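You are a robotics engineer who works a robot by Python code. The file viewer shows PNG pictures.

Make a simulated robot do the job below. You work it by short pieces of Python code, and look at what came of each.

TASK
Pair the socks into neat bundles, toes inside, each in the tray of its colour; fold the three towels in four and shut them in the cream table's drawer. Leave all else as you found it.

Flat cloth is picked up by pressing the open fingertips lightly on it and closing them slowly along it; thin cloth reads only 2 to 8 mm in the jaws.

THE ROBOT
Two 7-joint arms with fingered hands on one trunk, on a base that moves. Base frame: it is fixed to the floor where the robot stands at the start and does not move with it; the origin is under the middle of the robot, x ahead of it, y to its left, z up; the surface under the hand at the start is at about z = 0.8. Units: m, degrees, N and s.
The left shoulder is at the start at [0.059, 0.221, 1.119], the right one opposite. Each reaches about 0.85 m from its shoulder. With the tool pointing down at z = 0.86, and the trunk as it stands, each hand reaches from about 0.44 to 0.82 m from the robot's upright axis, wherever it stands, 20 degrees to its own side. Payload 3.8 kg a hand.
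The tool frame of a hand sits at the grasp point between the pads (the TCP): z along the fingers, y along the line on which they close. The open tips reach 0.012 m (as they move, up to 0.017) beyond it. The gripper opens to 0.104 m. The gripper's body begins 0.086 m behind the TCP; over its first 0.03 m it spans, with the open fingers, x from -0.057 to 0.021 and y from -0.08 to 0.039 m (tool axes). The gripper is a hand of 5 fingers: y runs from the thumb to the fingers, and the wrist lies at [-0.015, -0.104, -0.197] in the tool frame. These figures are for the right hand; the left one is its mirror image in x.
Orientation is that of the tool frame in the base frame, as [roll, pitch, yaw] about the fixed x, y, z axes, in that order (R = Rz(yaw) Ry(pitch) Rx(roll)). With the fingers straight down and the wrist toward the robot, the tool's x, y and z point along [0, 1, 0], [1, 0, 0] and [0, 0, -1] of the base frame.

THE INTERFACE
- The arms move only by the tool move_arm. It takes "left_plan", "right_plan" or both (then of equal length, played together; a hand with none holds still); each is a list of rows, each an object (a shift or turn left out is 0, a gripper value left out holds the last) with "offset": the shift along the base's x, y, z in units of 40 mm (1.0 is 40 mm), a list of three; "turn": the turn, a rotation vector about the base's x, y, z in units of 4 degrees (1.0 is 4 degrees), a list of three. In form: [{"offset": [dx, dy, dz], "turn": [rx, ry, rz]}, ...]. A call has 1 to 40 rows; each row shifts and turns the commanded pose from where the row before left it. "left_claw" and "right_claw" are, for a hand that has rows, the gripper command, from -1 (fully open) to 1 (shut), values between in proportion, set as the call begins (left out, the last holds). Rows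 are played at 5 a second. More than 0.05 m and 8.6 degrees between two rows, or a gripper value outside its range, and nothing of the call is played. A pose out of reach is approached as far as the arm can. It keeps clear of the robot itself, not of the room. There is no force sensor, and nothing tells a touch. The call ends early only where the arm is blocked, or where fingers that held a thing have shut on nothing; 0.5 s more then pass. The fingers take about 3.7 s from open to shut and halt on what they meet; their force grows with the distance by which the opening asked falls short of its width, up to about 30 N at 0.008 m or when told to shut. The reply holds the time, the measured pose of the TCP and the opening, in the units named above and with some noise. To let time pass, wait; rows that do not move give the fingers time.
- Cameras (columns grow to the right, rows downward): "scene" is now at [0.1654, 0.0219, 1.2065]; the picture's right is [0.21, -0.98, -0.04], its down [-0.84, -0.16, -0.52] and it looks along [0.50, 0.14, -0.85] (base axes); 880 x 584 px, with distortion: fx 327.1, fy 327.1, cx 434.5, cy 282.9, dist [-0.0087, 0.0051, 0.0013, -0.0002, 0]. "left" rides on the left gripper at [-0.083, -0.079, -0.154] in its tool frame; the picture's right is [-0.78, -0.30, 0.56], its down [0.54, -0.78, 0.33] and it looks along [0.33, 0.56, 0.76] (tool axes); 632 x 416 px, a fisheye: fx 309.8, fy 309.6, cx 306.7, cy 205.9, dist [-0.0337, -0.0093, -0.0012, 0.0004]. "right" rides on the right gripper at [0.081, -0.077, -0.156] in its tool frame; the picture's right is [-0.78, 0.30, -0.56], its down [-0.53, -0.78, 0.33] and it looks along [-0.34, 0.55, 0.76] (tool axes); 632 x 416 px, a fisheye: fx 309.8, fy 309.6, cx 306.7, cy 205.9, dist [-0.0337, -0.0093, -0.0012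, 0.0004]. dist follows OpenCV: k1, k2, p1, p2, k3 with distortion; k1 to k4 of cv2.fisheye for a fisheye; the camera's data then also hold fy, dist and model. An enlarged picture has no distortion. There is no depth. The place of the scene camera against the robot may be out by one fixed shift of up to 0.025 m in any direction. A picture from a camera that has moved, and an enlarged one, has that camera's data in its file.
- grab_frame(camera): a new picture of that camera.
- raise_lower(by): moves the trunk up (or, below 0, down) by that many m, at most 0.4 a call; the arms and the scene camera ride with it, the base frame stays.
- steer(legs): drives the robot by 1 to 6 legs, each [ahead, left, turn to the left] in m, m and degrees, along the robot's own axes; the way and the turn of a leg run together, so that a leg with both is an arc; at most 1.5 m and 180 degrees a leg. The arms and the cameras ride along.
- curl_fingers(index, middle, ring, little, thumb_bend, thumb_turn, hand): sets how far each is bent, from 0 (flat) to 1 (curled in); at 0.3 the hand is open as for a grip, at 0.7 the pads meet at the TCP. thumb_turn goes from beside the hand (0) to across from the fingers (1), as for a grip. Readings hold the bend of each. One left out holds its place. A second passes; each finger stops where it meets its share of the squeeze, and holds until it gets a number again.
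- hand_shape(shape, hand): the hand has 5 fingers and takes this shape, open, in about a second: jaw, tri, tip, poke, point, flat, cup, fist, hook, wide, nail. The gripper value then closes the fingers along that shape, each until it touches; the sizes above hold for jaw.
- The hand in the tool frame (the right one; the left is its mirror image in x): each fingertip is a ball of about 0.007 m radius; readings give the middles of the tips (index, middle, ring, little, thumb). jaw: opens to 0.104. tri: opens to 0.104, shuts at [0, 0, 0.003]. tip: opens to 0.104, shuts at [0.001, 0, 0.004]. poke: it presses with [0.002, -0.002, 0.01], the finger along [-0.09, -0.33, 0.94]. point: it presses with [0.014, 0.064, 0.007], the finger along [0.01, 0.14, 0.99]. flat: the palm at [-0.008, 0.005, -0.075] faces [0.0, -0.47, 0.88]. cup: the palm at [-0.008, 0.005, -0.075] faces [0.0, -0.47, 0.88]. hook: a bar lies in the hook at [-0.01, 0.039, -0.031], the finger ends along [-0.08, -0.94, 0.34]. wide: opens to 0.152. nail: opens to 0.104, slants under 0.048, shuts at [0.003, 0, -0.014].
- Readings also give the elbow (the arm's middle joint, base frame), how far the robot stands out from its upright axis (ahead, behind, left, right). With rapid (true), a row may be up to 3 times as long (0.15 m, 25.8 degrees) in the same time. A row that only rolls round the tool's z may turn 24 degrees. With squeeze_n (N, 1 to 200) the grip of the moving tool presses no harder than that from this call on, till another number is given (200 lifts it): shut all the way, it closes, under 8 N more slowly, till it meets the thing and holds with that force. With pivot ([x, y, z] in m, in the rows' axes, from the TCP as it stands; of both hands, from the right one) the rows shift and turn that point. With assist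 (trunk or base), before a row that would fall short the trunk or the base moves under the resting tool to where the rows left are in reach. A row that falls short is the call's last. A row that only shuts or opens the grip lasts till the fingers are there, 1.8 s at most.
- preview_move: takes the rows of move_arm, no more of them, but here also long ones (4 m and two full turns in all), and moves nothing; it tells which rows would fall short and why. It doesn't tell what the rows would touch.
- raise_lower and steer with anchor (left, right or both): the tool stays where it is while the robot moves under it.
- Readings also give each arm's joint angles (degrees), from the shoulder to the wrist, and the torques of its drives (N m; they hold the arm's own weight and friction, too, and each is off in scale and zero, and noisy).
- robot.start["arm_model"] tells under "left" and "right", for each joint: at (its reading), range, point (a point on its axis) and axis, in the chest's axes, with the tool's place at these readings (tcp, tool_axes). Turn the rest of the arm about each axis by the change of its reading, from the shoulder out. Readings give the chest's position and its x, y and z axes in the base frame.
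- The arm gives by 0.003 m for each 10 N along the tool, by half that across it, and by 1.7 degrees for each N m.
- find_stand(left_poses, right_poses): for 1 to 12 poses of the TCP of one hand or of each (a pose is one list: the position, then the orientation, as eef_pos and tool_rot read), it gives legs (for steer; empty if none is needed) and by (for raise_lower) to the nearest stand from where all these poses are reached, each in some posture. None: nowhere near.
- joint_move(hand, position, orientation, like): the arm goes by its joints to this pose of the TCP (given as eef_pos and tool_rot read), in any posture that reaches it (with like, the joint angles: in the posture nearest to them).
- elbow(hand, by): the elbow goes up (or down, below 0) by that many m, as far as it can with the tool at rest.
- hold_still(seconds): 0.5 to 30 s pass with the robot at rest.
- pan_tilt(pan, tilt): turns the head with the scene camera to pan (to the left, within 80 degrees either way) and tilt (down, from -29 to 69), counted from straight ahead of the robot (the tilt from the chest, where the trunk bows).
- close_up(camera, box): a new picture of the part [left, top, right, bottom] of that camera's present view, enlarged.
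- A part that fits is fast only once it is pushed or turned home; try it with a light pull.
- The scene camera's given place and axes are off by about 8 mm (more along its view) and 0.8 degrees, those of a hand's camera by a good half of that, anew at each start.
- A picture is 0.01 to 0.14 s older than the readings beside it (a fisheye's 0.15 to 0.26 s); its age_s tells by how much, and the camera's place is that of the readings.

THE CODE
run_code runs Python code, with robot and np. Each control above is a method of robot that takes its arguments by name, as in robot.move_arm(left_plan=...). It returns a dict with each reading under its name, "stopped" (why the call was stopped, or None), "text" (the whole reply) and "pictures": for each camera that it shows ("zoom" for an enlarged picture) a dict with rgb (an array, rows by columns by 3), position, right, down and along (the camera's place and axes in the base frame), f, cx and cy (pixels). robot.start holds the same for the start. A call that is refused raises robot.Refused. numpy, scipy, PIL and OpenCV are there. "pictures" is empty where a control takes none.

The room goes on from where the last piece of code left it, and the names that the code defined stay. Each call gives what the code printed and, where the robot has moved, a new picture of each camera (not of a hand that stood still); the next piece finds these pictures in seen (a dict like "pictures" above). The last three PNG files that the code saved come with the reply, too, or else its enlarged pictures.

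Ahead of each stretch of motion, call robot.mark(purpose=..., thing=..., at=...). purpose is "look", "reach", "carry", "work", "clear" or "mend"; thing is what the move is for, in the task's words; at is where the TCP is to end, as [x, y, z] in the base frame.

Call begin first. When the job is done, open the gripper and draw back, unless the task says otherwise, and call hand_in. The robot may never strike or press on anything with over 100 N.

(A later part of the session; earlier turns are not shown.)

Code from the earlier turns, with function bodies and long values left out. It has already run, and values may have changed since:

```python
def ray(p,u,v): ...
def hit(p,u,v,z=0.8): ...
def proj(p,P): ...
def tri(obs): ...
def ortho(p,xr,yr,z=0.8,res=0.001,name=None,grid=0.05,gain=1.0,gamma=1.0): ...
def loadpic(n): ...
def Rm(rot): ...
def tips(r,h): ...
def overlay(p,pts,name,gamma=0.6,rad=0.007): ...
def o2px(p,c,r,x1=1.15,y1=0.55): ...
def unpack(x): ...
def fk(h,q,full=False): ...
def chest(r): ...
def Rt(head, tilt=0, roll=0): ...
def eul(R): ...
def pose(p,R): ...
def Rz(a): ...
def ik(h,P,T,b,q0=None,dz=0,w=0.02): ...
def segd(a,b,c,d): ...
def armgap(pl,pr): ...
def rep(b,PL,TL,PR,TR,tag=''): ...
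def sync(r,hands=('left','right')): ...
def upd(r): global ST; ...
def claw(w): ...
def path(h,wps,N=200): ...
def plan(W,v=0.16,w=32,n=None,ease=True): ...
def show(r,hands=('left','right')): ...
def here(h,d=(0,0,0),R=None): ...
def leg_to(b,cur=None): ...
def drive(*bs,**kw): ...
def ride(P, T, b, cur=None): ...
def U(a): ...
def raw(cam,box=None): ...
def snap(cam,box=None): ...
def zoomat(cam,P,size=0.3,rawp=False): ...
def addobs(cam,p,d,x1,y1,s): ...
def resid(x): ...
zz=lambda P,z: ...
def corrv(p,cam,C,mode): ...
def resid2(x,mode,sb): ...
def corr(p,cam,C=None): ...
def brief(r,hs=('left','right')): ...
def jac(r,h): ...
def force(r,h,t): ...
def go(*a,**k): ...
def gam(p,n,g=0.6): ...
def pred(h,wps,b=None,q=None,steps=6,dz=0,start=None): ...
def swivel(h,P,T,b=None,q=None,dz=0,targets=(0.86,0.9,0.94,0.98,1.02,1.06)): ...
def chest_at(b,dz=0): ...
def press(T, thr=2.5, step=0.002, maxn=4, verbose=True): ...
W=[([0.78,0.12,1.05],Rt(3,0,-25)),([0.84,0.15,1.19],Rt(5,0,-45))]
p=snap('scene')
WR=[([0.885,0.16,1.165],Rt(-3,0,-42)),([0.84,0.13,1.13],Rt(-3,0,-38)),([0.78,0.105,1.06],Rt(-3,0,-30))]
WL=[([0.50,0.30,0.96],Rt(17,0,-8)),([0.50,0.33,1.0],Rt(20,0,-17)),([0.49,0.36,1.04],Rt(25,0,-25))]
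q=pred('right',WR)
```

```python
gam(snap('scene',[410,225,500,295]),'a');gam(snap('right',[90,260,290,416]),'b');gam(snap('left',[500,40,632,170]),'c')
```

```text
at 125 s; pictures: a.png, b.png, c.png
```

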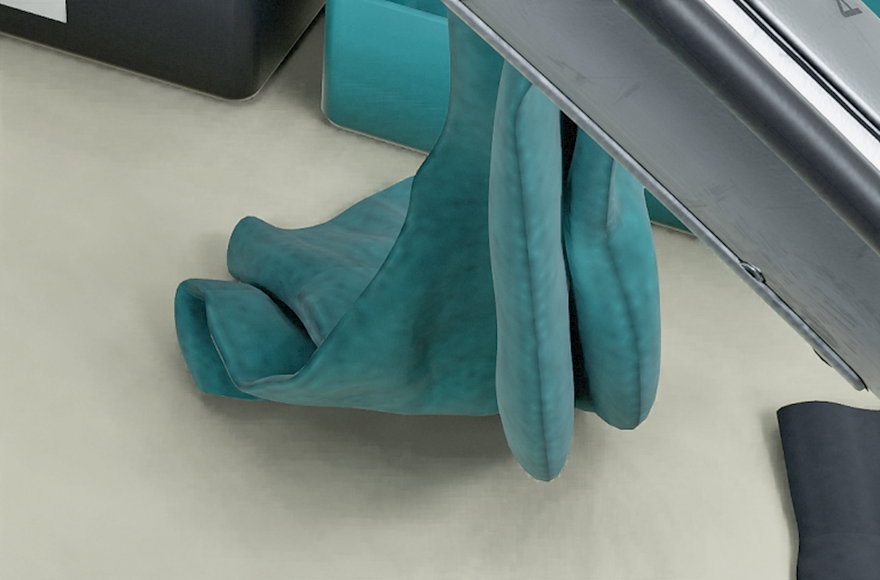

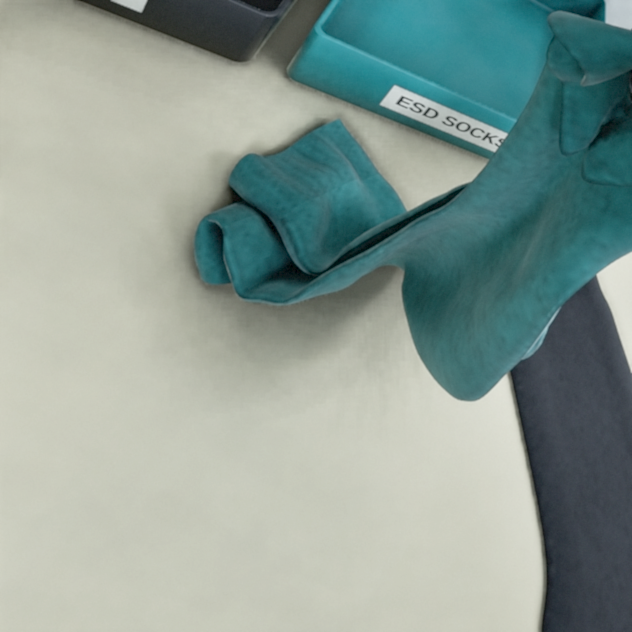

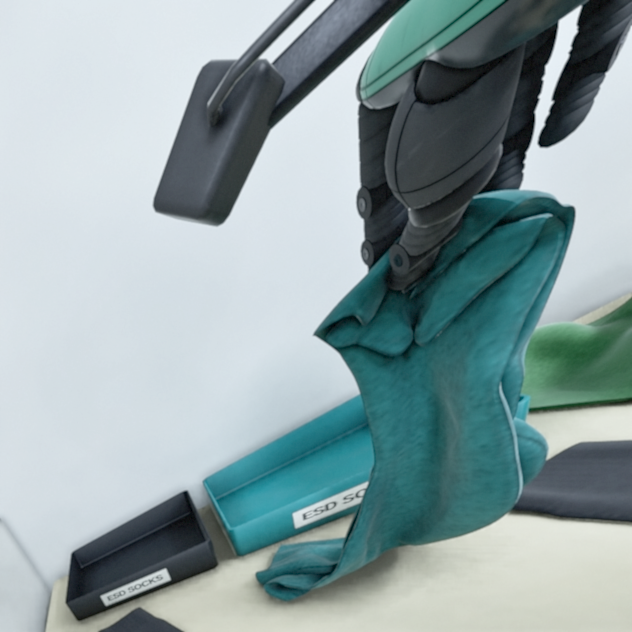

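```python
WR=[([0.735,0.07,1.0],Rt(12,0,-22)),([0.68,0.105,0.94],Rt(10,0,-15))]
r=go(R=WR,v=0.09)
gam(zoomat('scene',[0.76,0.12,0.85],0.35),'a');gam(snap('right'),'b');gam(snap('left',[430,40,632,280]),'c')
```

```text
t 127.6 stopped None base [0.2006, -0.0978, 39.9] chest [0.1999, -0.1021, 1.1979]
  right [0.6802, 0.105, 0.9417] err mm [0.2 0.  1.7] deg [-0.3 -0.2  0. ] w 0.0 elb [0.535, -0.227, 0.9508] q [29.8, 21.5, -38.5, 120.6, -16.6, -104.9, 60.5]
     tq [12.55, -0.34, 4.0, 6.96, -0.99, 0.38, -0.12] bend [0.67, 0.71, 0.72, 0.72, 0.69, 1.0] tipz [0.9379 0.9398 0.9419 0.9545 0.9363]
at 128 s; pictures: scene, right, a.png, b.png, c.png
```

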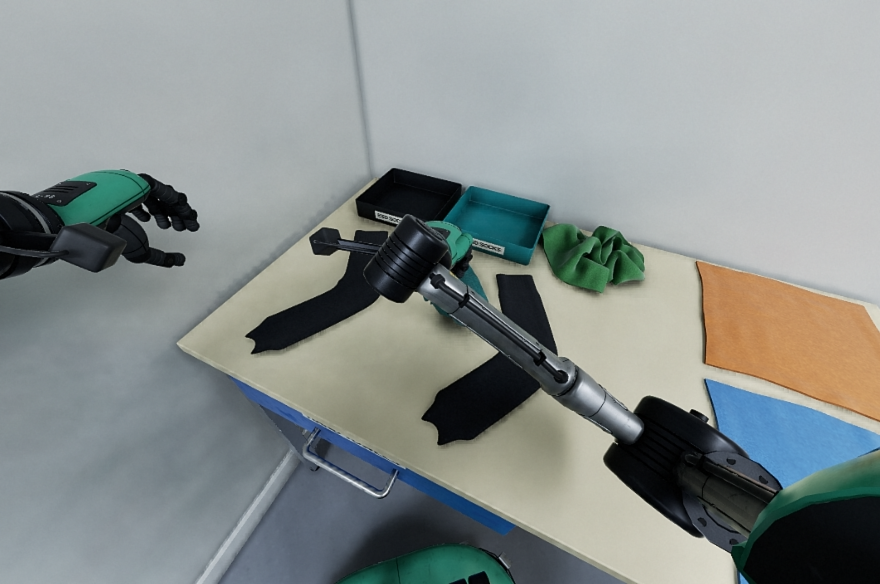

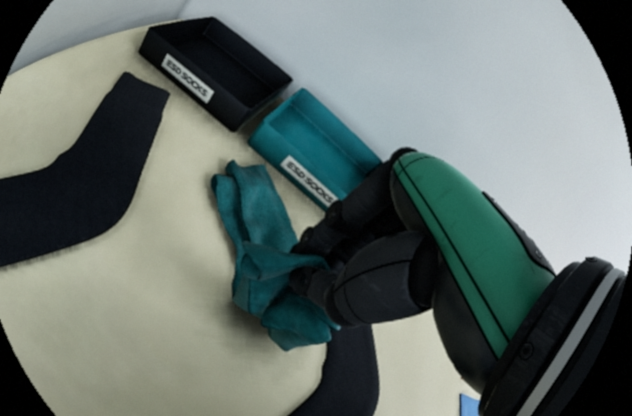

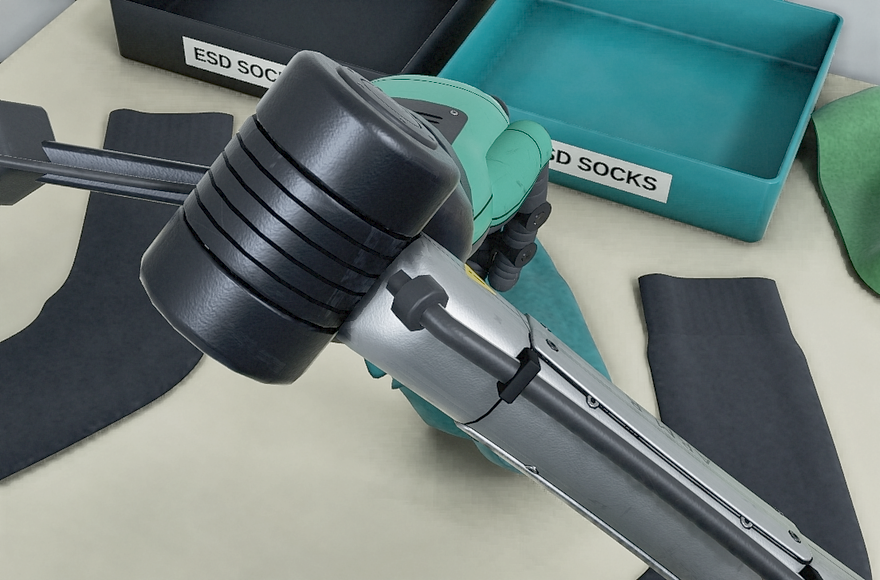

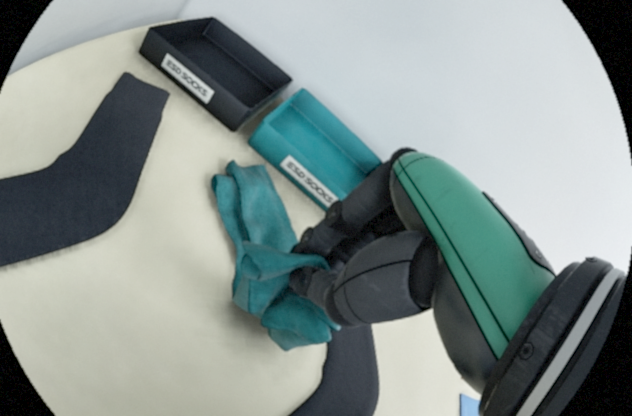

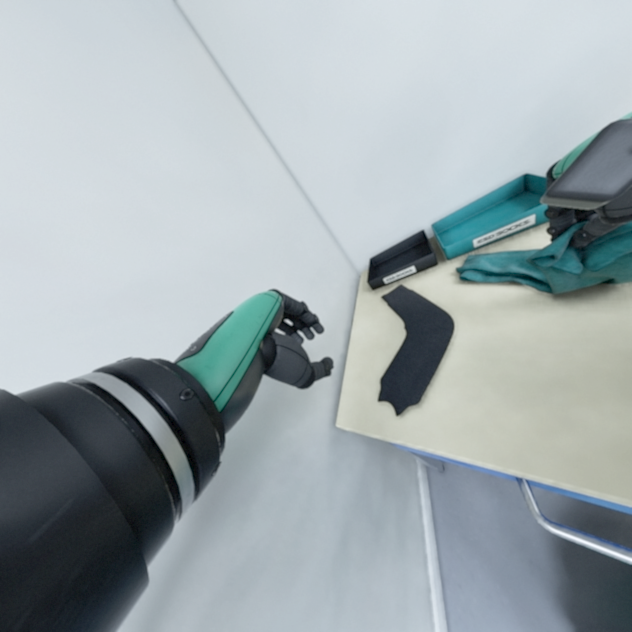

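```python
WR=[([0.62,0.125,0.885],Rt(0,0,-10)),([0.57,0.135,0.835],Rt(-6,0,-5))];pred('right',WR)
r=go(R=WR,v=0.09)
gam(zoomat('scene',[0.72,0.12,0.82],0.4),'a');gam(snap('right',[120,80,420,380]),'b');gam(snap('left',[482,90,632,240]),'c')
```

```text
right [0.62  0.125 0.885] err 0.0 q [  27.   12.  -45.  112.  -25. -112.   72.] elbow [ 0.494 -0.193  0.933] minz 0.933
right [0.57  0.135 0.835] err 0.0 q [  21.    4.  -47.  106.  -30. -112.   79.] elbow [ 0.448 -0.18   0.919] minz 0.919
t 130.3 stopped None base [0.2006, -0.0978, 39.9] chest [0.1999, -0.1023, 1.1983]
  right [0.5702, 0.1343, 0.8368] err mm [ 0.2 -0.7  1.8] deg [-0.1 -0.3  0.1] w 0.0 elb [0.4579, -0.1811, 0.9223] q [22.9, 5.3, -48.3, 105.9, -28.2, -113.1, 80.5]
     tq [11.35, -4.5, 1.94, 7.56, -0.95, -0.07, -0.17] bend [0.67, 0.71, 0.72, 0.72, 0.69, 1.0] tipz [0.8319 0.8345 0.8371 0.8495 0.8327]
at 130 s; pictures: scene, right, a.png, b.png, c.png
```

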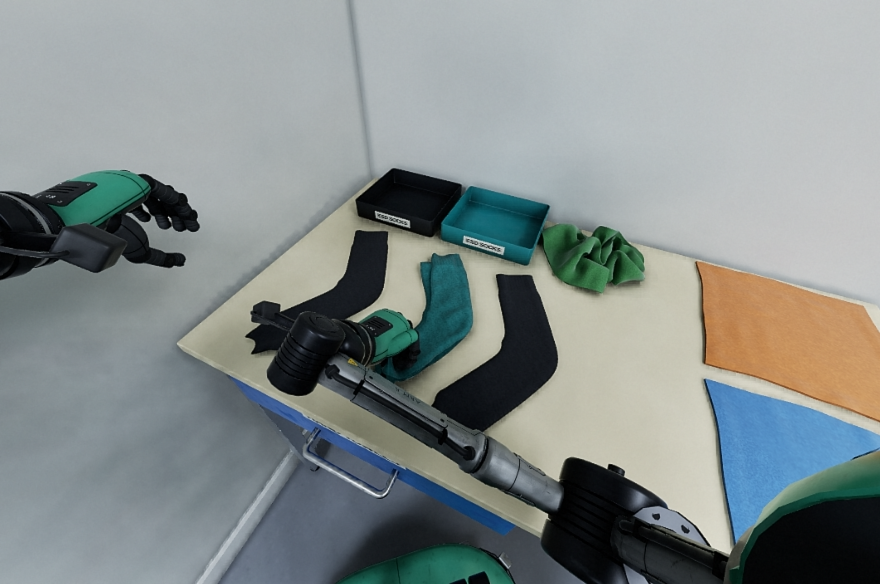

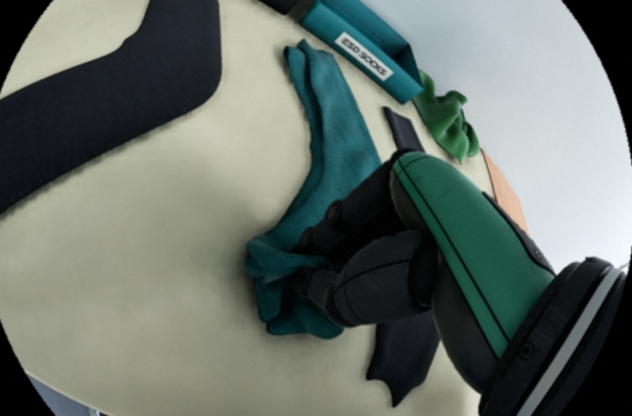

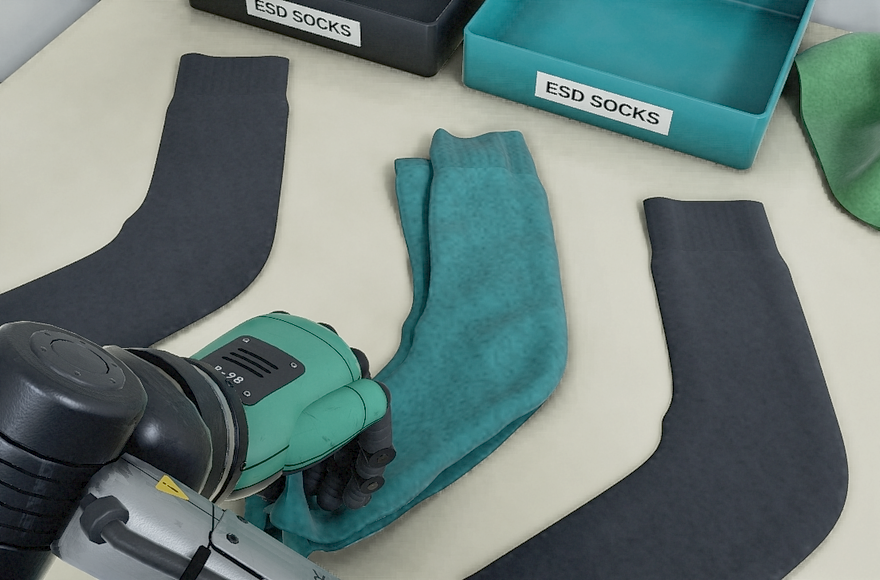

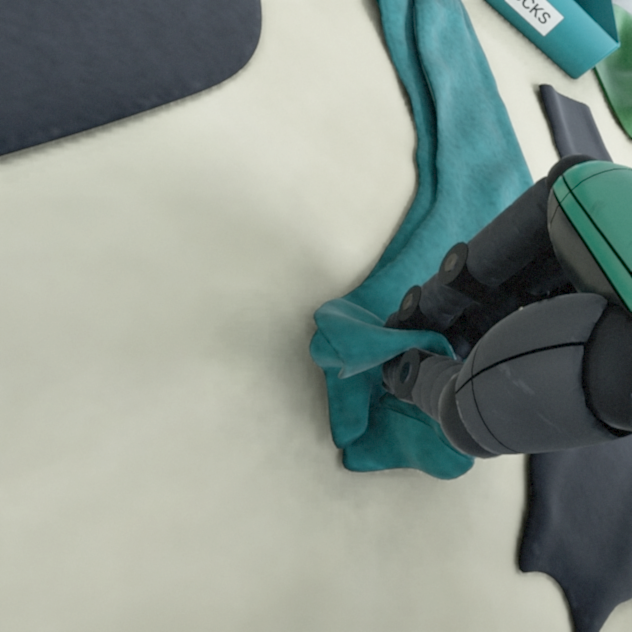

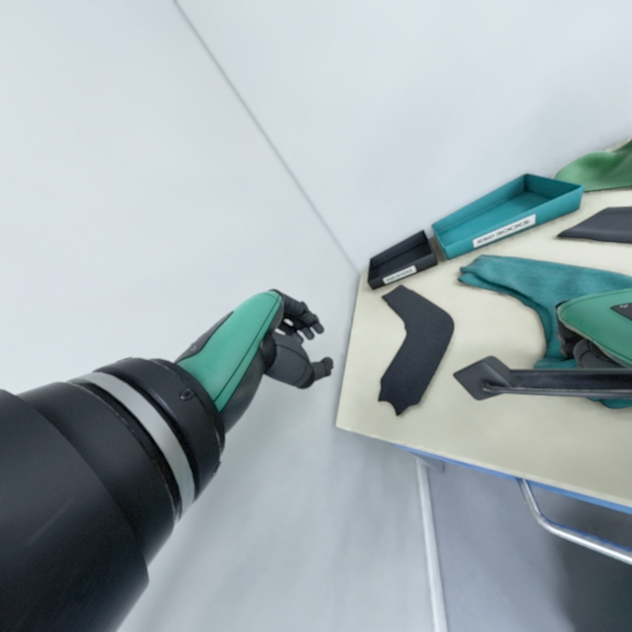

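```python
robot.mark(purpose='clear',thing='teal socks',at=[0.78,-0.03,0.93])
r=go(R=[here('right',[0.006,0,-0.012])],rw=0.045,n=6,ease=False,quiet=True)
WR=[([0.585,0.13,0.865],Rt(0,0,-5)),([0.68,0.05,0.92],Rt(20)),([0.80,-0.03,0.93],Rt(45))];pred('right',WR)
WL=[here('left'),([0.50,0.33,1.0],Rt(12,0,-17)),([0.55,0.24,0.93],Rt(-15,0,-3))];pred('left',WL)
r=go(R=WR,L=WL,v=0.16,lw=0.04)
p=zoomat('scene',[0.70,0.12,0.81],0.45);gam(p,'a')
ortho(p,(0.45,0.95),(-0.08,0.32),z=0.81,name='o0.png',gamma=0.7,res=0.0006,grid=0.02);
```

```text
right [0.585 0.13  0.865] err 0.0 q [  23.    7.  -45.  112.  -26. -112.   72.] elbow [ 0.467 -0.188  0.923] minz 0.921
right [0.68 0.05 0.92] err 0.0 q [  21.   25.  -21.  126.    4. -103.   46.] elbow [ 0.521 -0.271  0.943] minz 0.924
right [ 0.8  -0.03  0.93] err 0.0 q [ 17.  40.   3. 113.  40. -84.   8.] elbow [ 0.549 -0.342  0.981] minz 0.948
left [0.49 0.36 1.04] err 0.0 q [ 53.  67. -48. 131.  34. -56.  52.] elbow [0.004 0.363 1.119] minz 1.119
left [0.5  0.33 1.  ] err 0.0 q [ 55.  64. -53. 125.  49. -52.  34.] elbow [0.021 0.366 1.112] minz 1.112
left [0.55 0.24 0.93] err 0.0 q [ 62.  43. -64. 109.  66. -59.   4.] elbow [0.125 0.359 1.079] minz 1.079
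t 134.9 stopped None base [0.2006, -0.0978, 39.9] chest [0.2001, -0.102, 1.1968]
  left [0.5494, 0.2394, 0.9306] err mm [-0.6 -0.6  0.6] deg [ 0.  -0.2 -0.1] w 0.04 elb [0.124, 0.361, 1.081] q [62.9, 43.5, -64.4, 109.2, 66.1, -59.0, 4.0]
     tq [12.74, 1.91, 7.89, 3.5, 0.07, 0.76, 0.15] bend [0.54, 0.55, 0.55, 0.55, 0.54, 1.0] tipz [0.9279 0.9275 0.9317 0.9445 0.9254]
  right [0.8001, -0.0307, 0.9326] err mm [ 0.1 -0.7  2.6] deg [ 0.1 -0.1 -0. ] w 0.0446 elb [0.5551, -0.352, 0.9891] q [16.6, 42.7, 1.5, 113.4, 41.7, -82.1, 10.4]
     tq [10.88, 7.15, 5.63, 6.71, -0.41, 0.63, -0.1] bend [0.52, 0.53, 0.53, 0.53, 0.53, 1.0] tipz [0.9282 0.928  0.9325 0.9459 0.9287]
at 135 s; pictures: scene, right, left, a.png, o0.png
```

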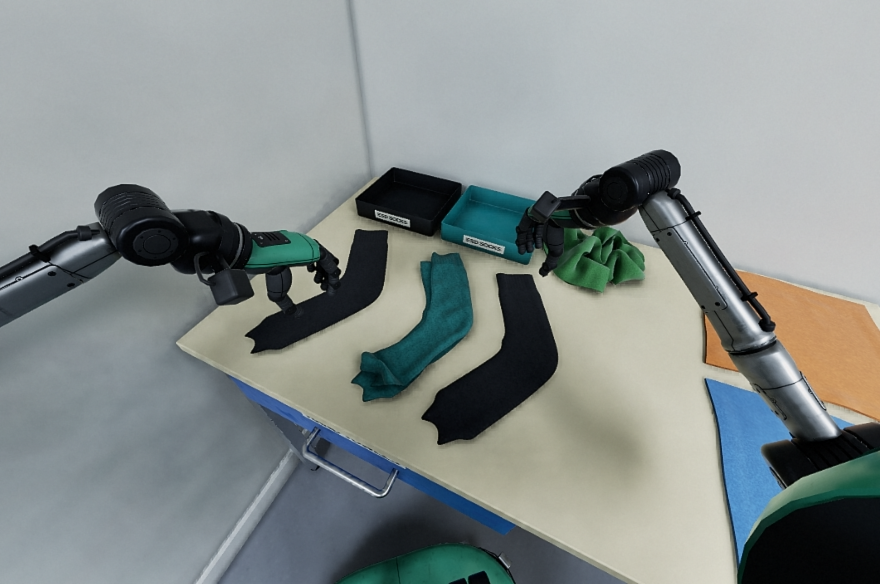

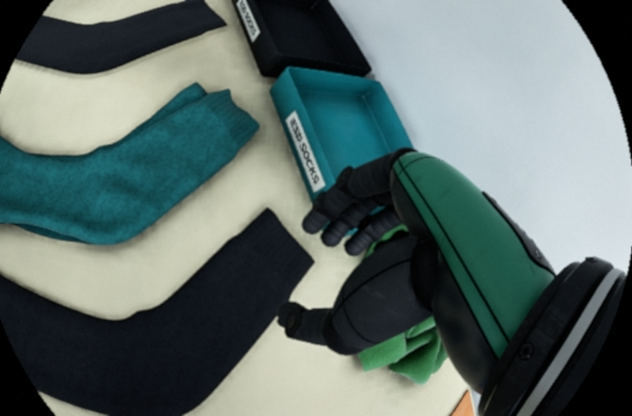

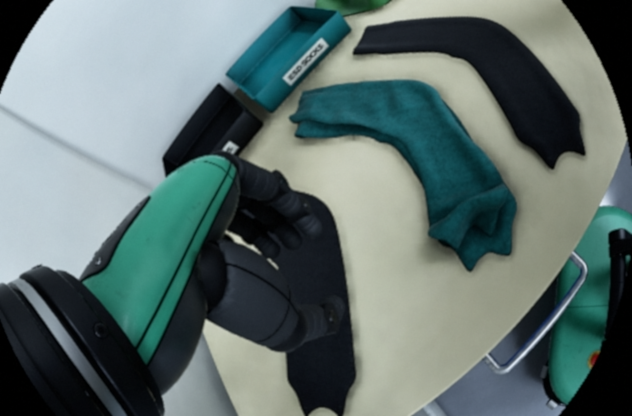

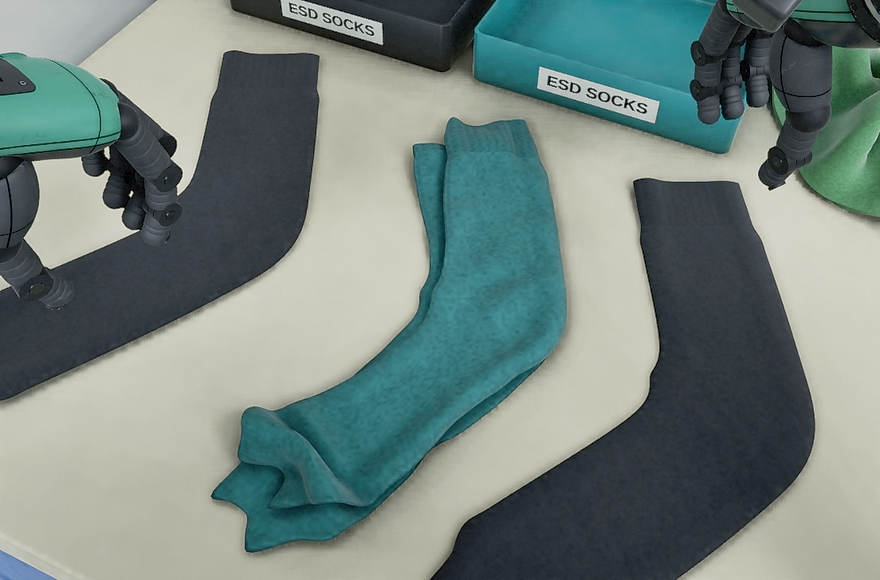

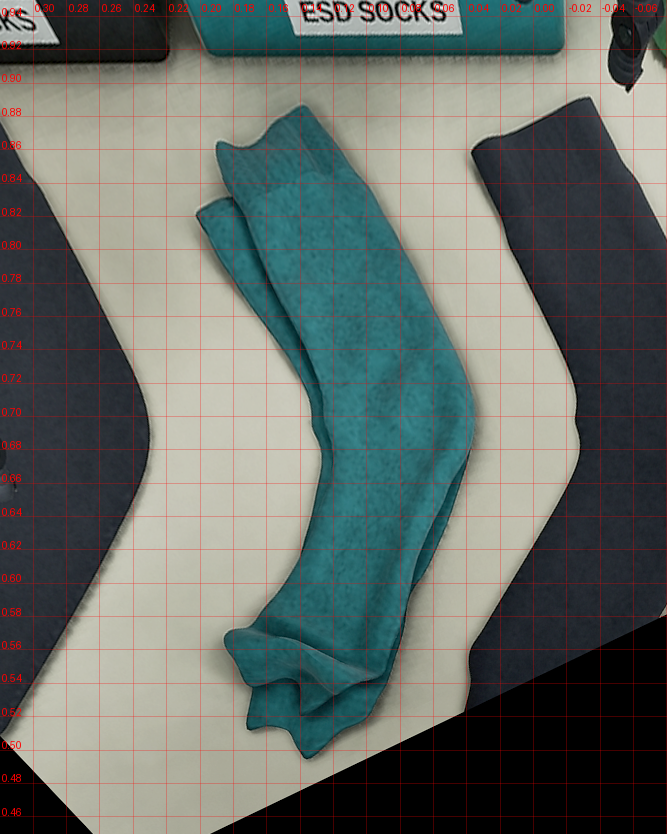

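```python
P=np.array([0.613,0.102,0]);RL=Rt(-18,0,-1)
robot.mark(purpose='reach',thing='teal socks',at=[0.613,0.102,0.811])
r=go(L=[([0.60,0.125,0.875],RL),(zz(P,0.83),RL)],v=0.14,quiet=True)
r=press({'left':(zz(P,0.811),RL)})
robot.mark(purpose='work',thing='teal socks',at=[0.59,0.11,0.83])
r=go(L=[here('left')],lw=0,n=8,ease=False,quiet=True);brief(r,['left'])
W=[([0.635,0.097,0.87],Rt(-16,0,-8)),([0.69,0.088,0.925],Rt(-14,0,-22))];pred('left',W)
r=go(L=W,v=0.1)
gam(zoomat('scene',[0.69,0.09,0.86],0.3),'a');gam(zoomat('right',[0.69,0.09,0.86],0.2),'b');gam(snap('left'),'c')
```

```text
press {'left': (0.811, 2.1, 1.3)}
  press {'left': (0.809, 4.7, 2.8)}
l cmdz 0.8090 z 0.8126 rot [ 0.1 -0.3  0.1] w 0.0 tq [10.81, -1.27, 4.24, 3.81, 0.29, 0.09, 0.06] tipz [0.0044, 0.0052, 0.0004, -0.0123, 0.004]
left [0.635 0.097 0.87 ] err 0.0 q [ 58.  19. -73.  98.  43. -53.  19.] elbow [0.22  0.295 1.03 ] minz 1.023
left [0.69  0.088 0.925] err 0.0 q [ 57.  16. -69.  95.  35. -44.  22.] elbow [0.232 0.283 1.026] minz 1.026
t 145.0 stopped None base [0.2006, -0.0978, 39.9] chest [0.2, -0.1024, 1.1976]
  left [0.6898, 0.0875, 0.9258] err mm [-0.2 -0.5  0.8] deg [ 0.  -0.2  0.1] w 0.0 elb [0.233, 0.2848, 1.0269] q [57.8, 16.0, -69.5, 96.0, 34.7, -44.0, 22.8]
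     tq [13.37, -2.31, 7.27, 5.43, -0.19, 0.92, 0.07] bend [0.66, 0.69, 0.72, 0.72, 0.71, 1.0] tipz [0.9239 0.9244 0.9253 0.9377 0.921 ]
at 145 s; pictures: scene, left, a.png, b.png, c.png
```

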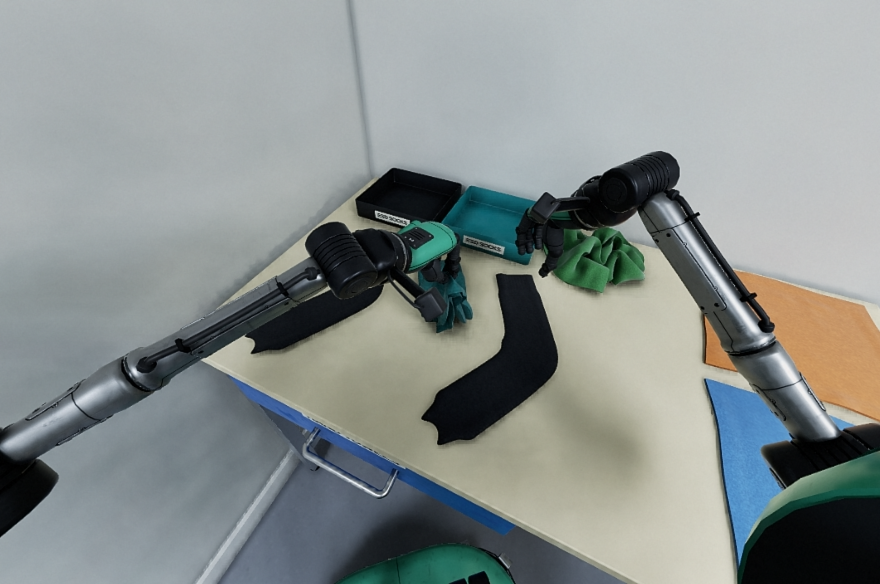

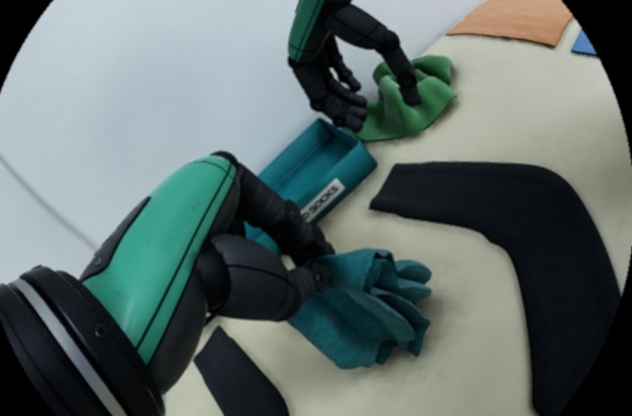

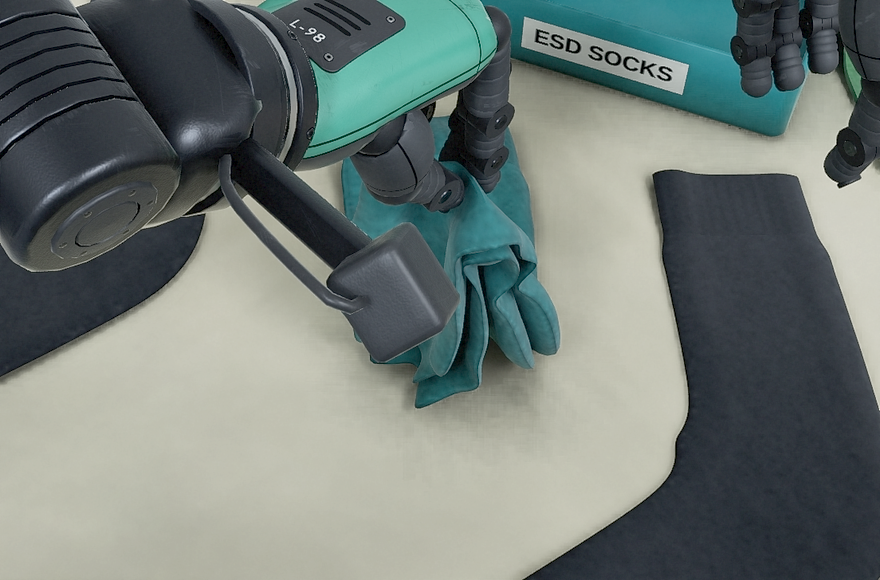

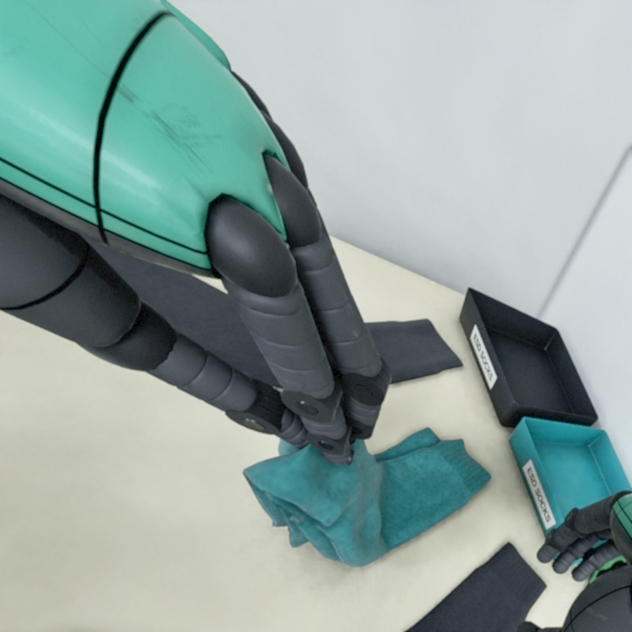

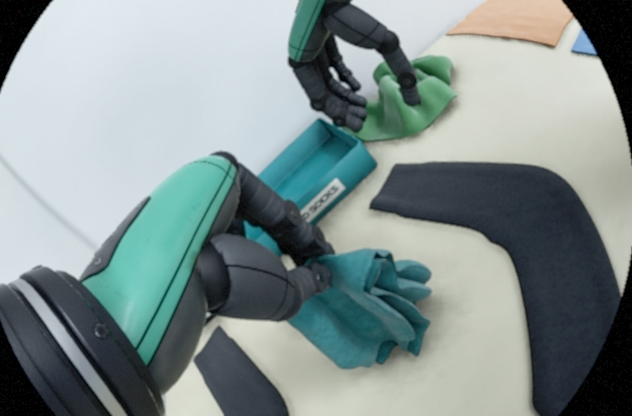

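```python
ps=zoomat('scene',[0.69,0.09,0.86],0.3);pl=snap('left',[270,220,460,400]);pr=snap('right',[0,90,200,290])
gam(ps,'a');gam(pl,'b');gam(pr,'c')
pl0=snap('left')
print(tri([(ps,418,405),(pl0,417,354)]),tri([(ps,533,365),(pl0,431,292)]))
```

```text
(array([0.6457, 0.0797, 0.8378]), [0.0005116582840780047, 0.00051165828407798]) (array([0.6817, 0.0432, 0.842 ]), [0.0026061248388845313, 0.002606124838884653])
at 145 s; pictures: a.png, b.png, c.png
```

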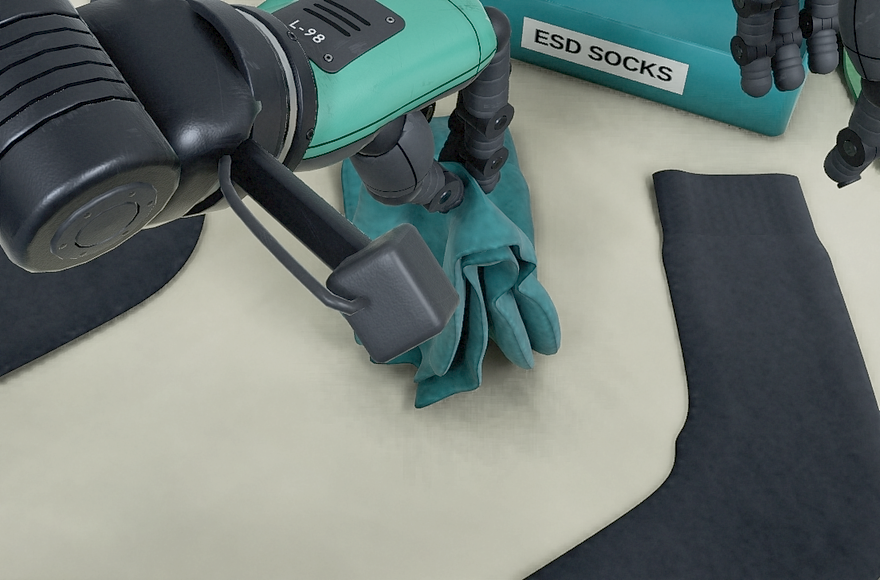

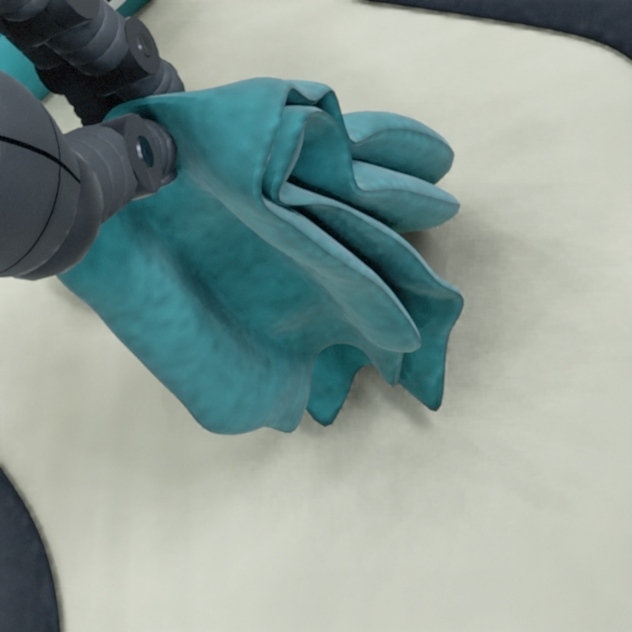

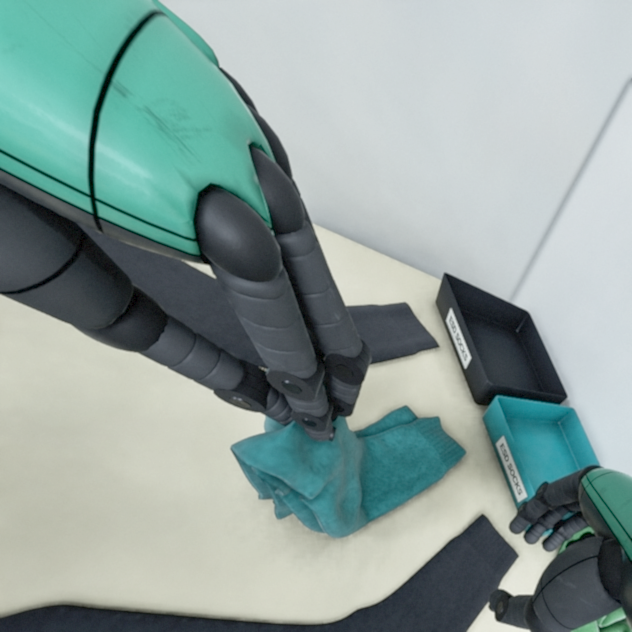

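```python
W=[([0.635,0.10,0.92],Rt(-16,0,-42))];pred('left',W)
r=go(L=W,v=0.08)
ps=zoomat('scene',[0.64,0.09,0.86],0.3);pl=snap('left',[270,220,460,400])
gam(ps,'a');gam(pl,'b');gam(snap('left'),'c')
```

```text
left [0.635 0.1   0.92 ] err 0.0 q [ 39.  30. -63. 109.  19. -20.  24.] elbow [0.129 0.287 0.979] minz 0.979
t 147.0 stopped None base [0.2006, -0.0978, 39.9] chest [0.1998, -0.1023, 1.1976]
  left [0.6341, 0.0996, 0.9212] err mm [-0.9 -0.4  1.2] deg [0.2 0.1 0.2] w 0.0 elb [0.1291, 0.2869, 0.9791] q [38.6, 29.8, -63.0, 109.5, 18.2, -20.3, 24.9]
     tq [11.11, -1.24, 5.87, 6.44, 0.0, 0.88, 0.11] bend [0.67, 0.69, 0.72, 0.72, 0.71, 1.0] tipz [0.9216 0.9227 0.9209 0.9313 0.9151]
at 148 s; pictures: scene, left, a.png, b.png, c.png
```

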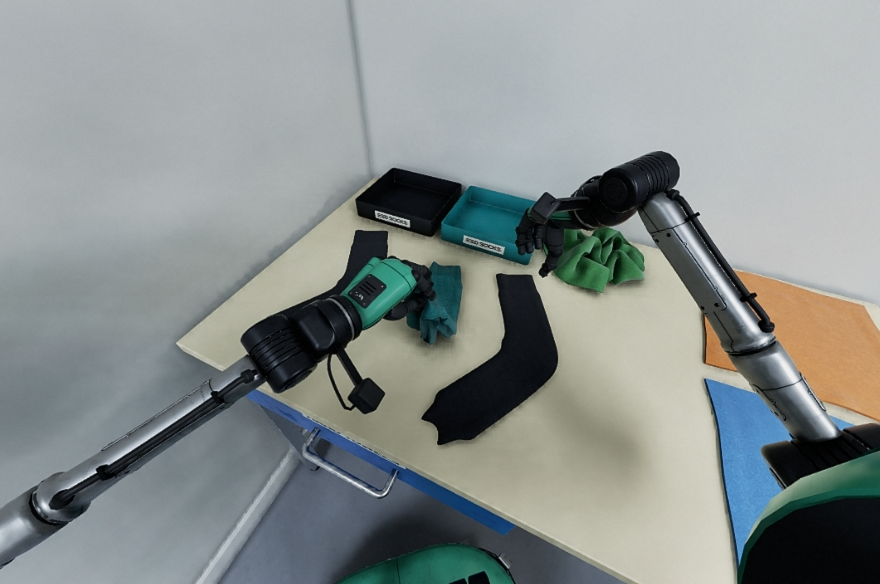

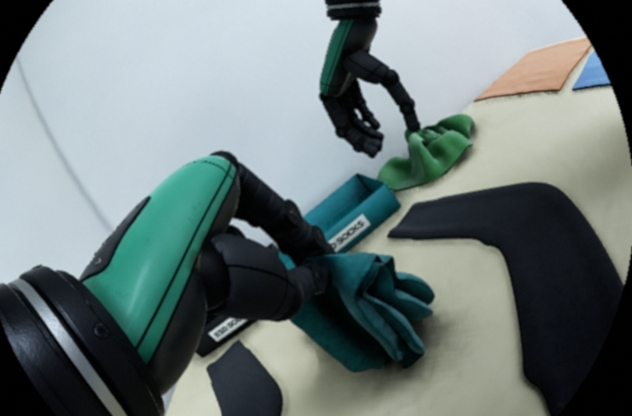

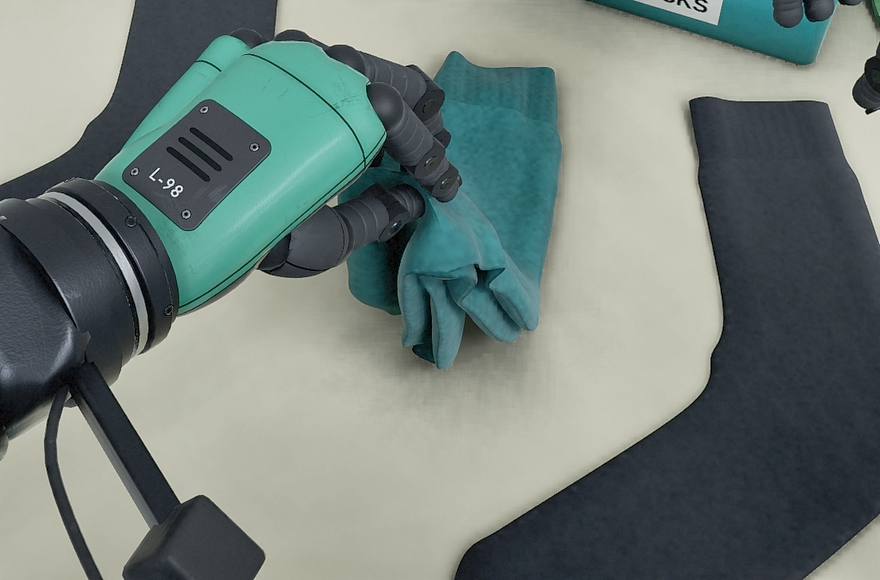

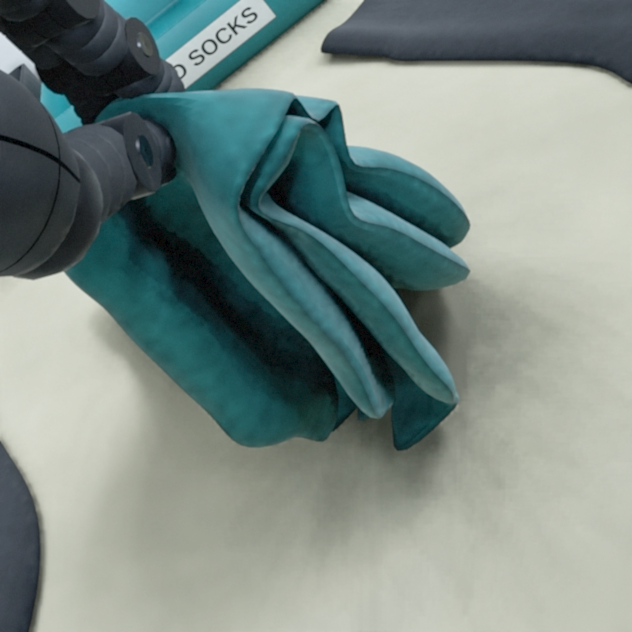

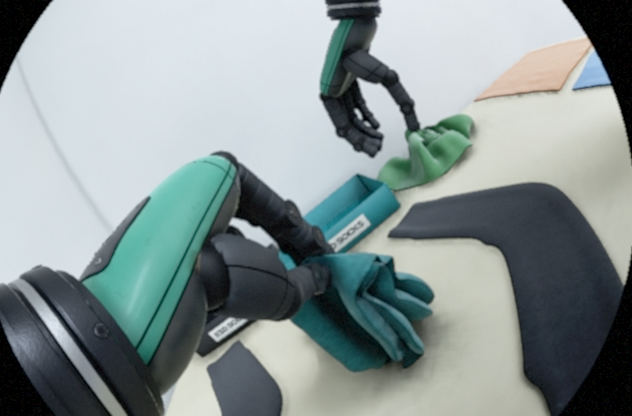

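```python
print(tri([(ps,415,350),(pl,397,449)]))
W=[([0.615,0.105,0.895],Rt(-16,0,-44)),([0.575,0.118,0.868],Rt(-16,0,-40)),([0.54,0.128,0.838],Rt(-16,0,-25))];pred('left',W)
r=go(L=W,v=0.06)
ps=zoomat('scene',[0.60,0.11,0.82],0.3);pl=snap('left',[270,200,470,400])
gam(ps,'a');gam(pl,'b');gam(snap('right',[0,60,250,300]),'c')
```

```text
(array([0.6488, 0.1059, 0.7911]), [0.002098656215949494, 0.002098656215949427])
left [0.615 0.105 0.895] err 0.0 q [ 33.  32. -62. 109.  15. -13.  24.] elbow [0.102 0.28  0.969] minz 0.969
left [0.575 0.118 0.868] err 0.0 q [ 30.  39. -62. 113.  16. -13.  24.] elbow [0.069 0.292 0.98 ] minz 0.971
left [0.54  0.128 0.838] err 0.0 q [ 38.  44. -69. 117.  25. -27.  23.] elbow [0.071 0.318 1.007] minz 0.985
t 154.4 stopped None base [0.2006, -0.0978, 39.9] chest [0.2, -0.1023, 1.1976]
  left [0.5393, 0.1275, 0.839] err mm [-0.7 -0.5  1. ] deg [-0.  -0.1 -0. ] w 0.0 elb [0.07, 0.3181, 1.0071] q [37.9, 44.2, -69.3, 117.6, 25.0, -27.6, 23.2]
     tq [9.9, 2.0, 5.47, 6.14, 0.12, 0.88, 0.14] bend [0.67, 0.69, 0.72, 0.72, 0.71, 1.0] tipz [0.8372 0.838  0.8385 0.8506 0.8339]
at 155 s; pictures: scene, left, a.png, b.png, c.png
```

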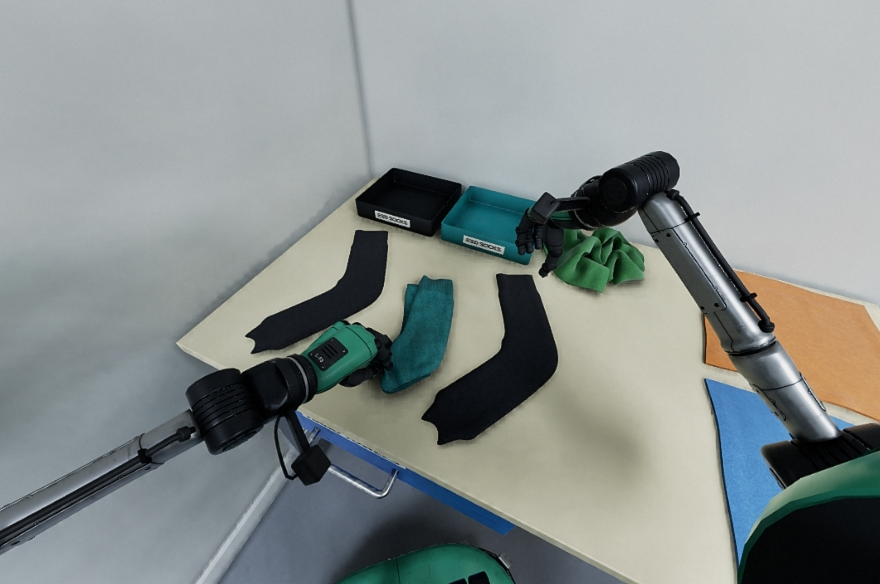

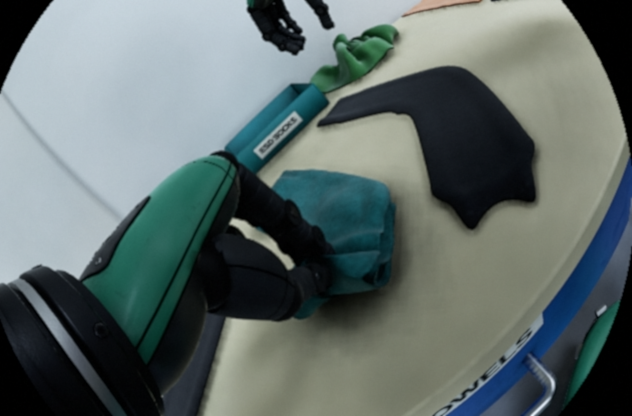

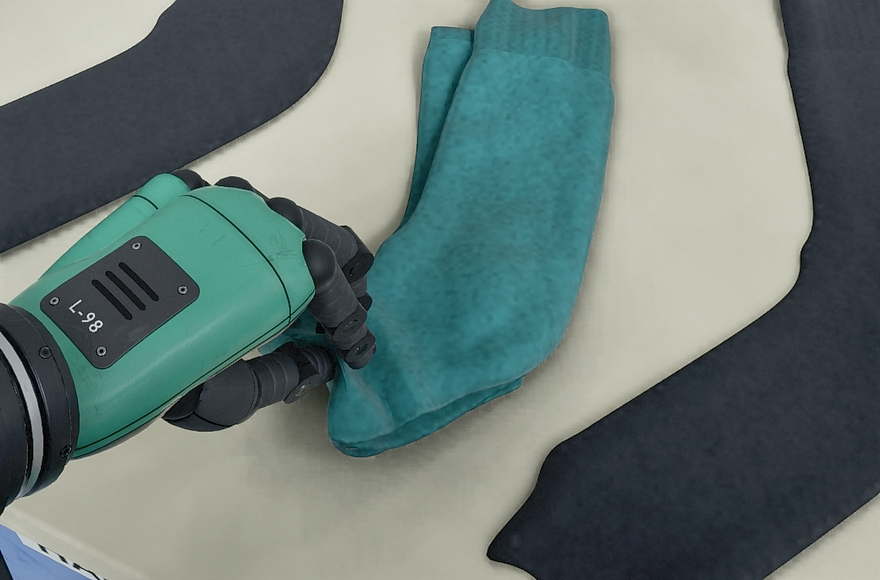

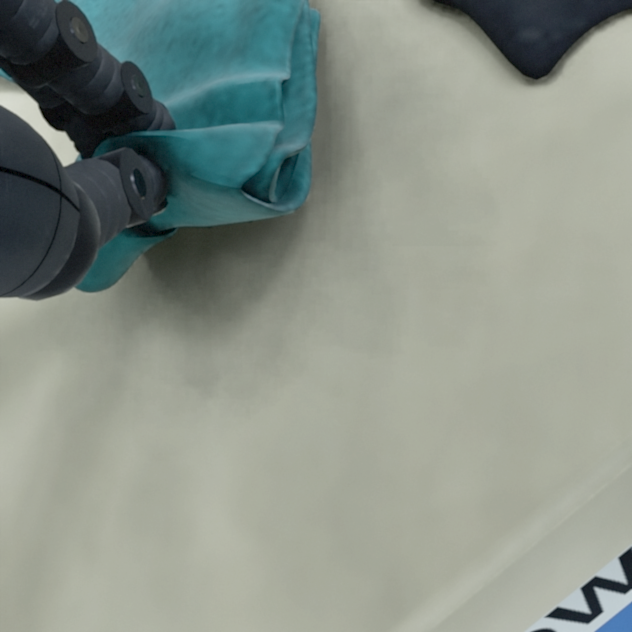

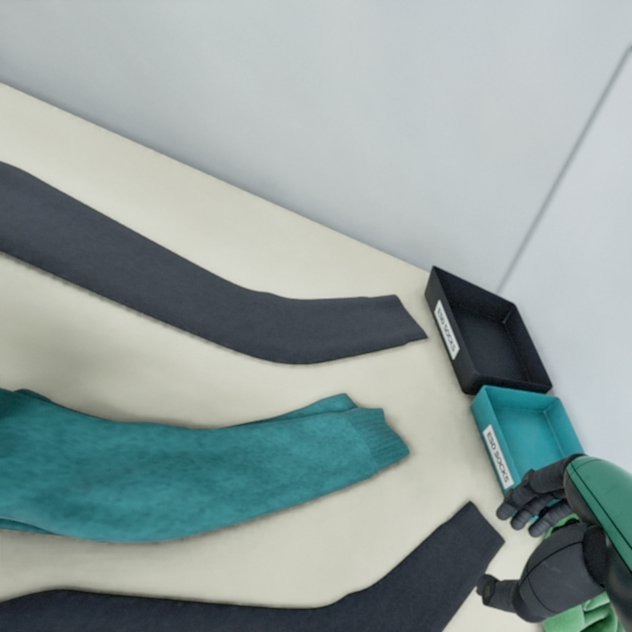

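```python
robot.mark(purpose='reach',thing='teal socks',at=[0.62,0.10,0.815])
r=go(L=[([0.534,0.13,0.831],Rt(-16,0,-15))],lw=0.035,n=6,ease=False,quiet=True)
r=go(L=[([0.525,0.135,0.865],Rt(-14,0,-10)),([0.57,0.13,0.90],Rt(-4,0,-1))],lw=0.06,v=0.12)
p=zoomat('scene',[0.65,0.11,0.81],0.36);gam(p,'a')
ortho(p,(0.48,0.88),(-0.04,0.26),z=0.815,name='o0.png',gamma=0.7,res=0.0005,grid=0.02);
ortho(snap('left'),(0.48,0.88),(-0.04,0.26),z=0.815,name='o1.png',gamma=0.7,res=0.0005,grid=0.02);
```

```text
t 158.6 stopped None base [0.2006, -0.0978, 39.9] chest [0.2003, -0.1023, 1.1971]
  left [0.5699, 0.1296, 0.9011] err mm [-0.1 -0.4  1.1] deg [ 0.1  0.1 -0.2] w 0.0592 elb [0.1869, 0.3219, 1.041] q [59.0, 27.8, -70.4, 113.0, 40.3, -70.2, 33.4]
     tq [12.5, -0.52, 6.67, 4.6, -0.34, 0.53, 0.13] bend [0.47, 0.47, 0.47, 0.47, 0.47, 1.0] tipz [0.8979 0.8982 0.9011 0.9134 0.8971]
at 159 s; pictures: scene, left, a.png, o0.png, o1.png
```

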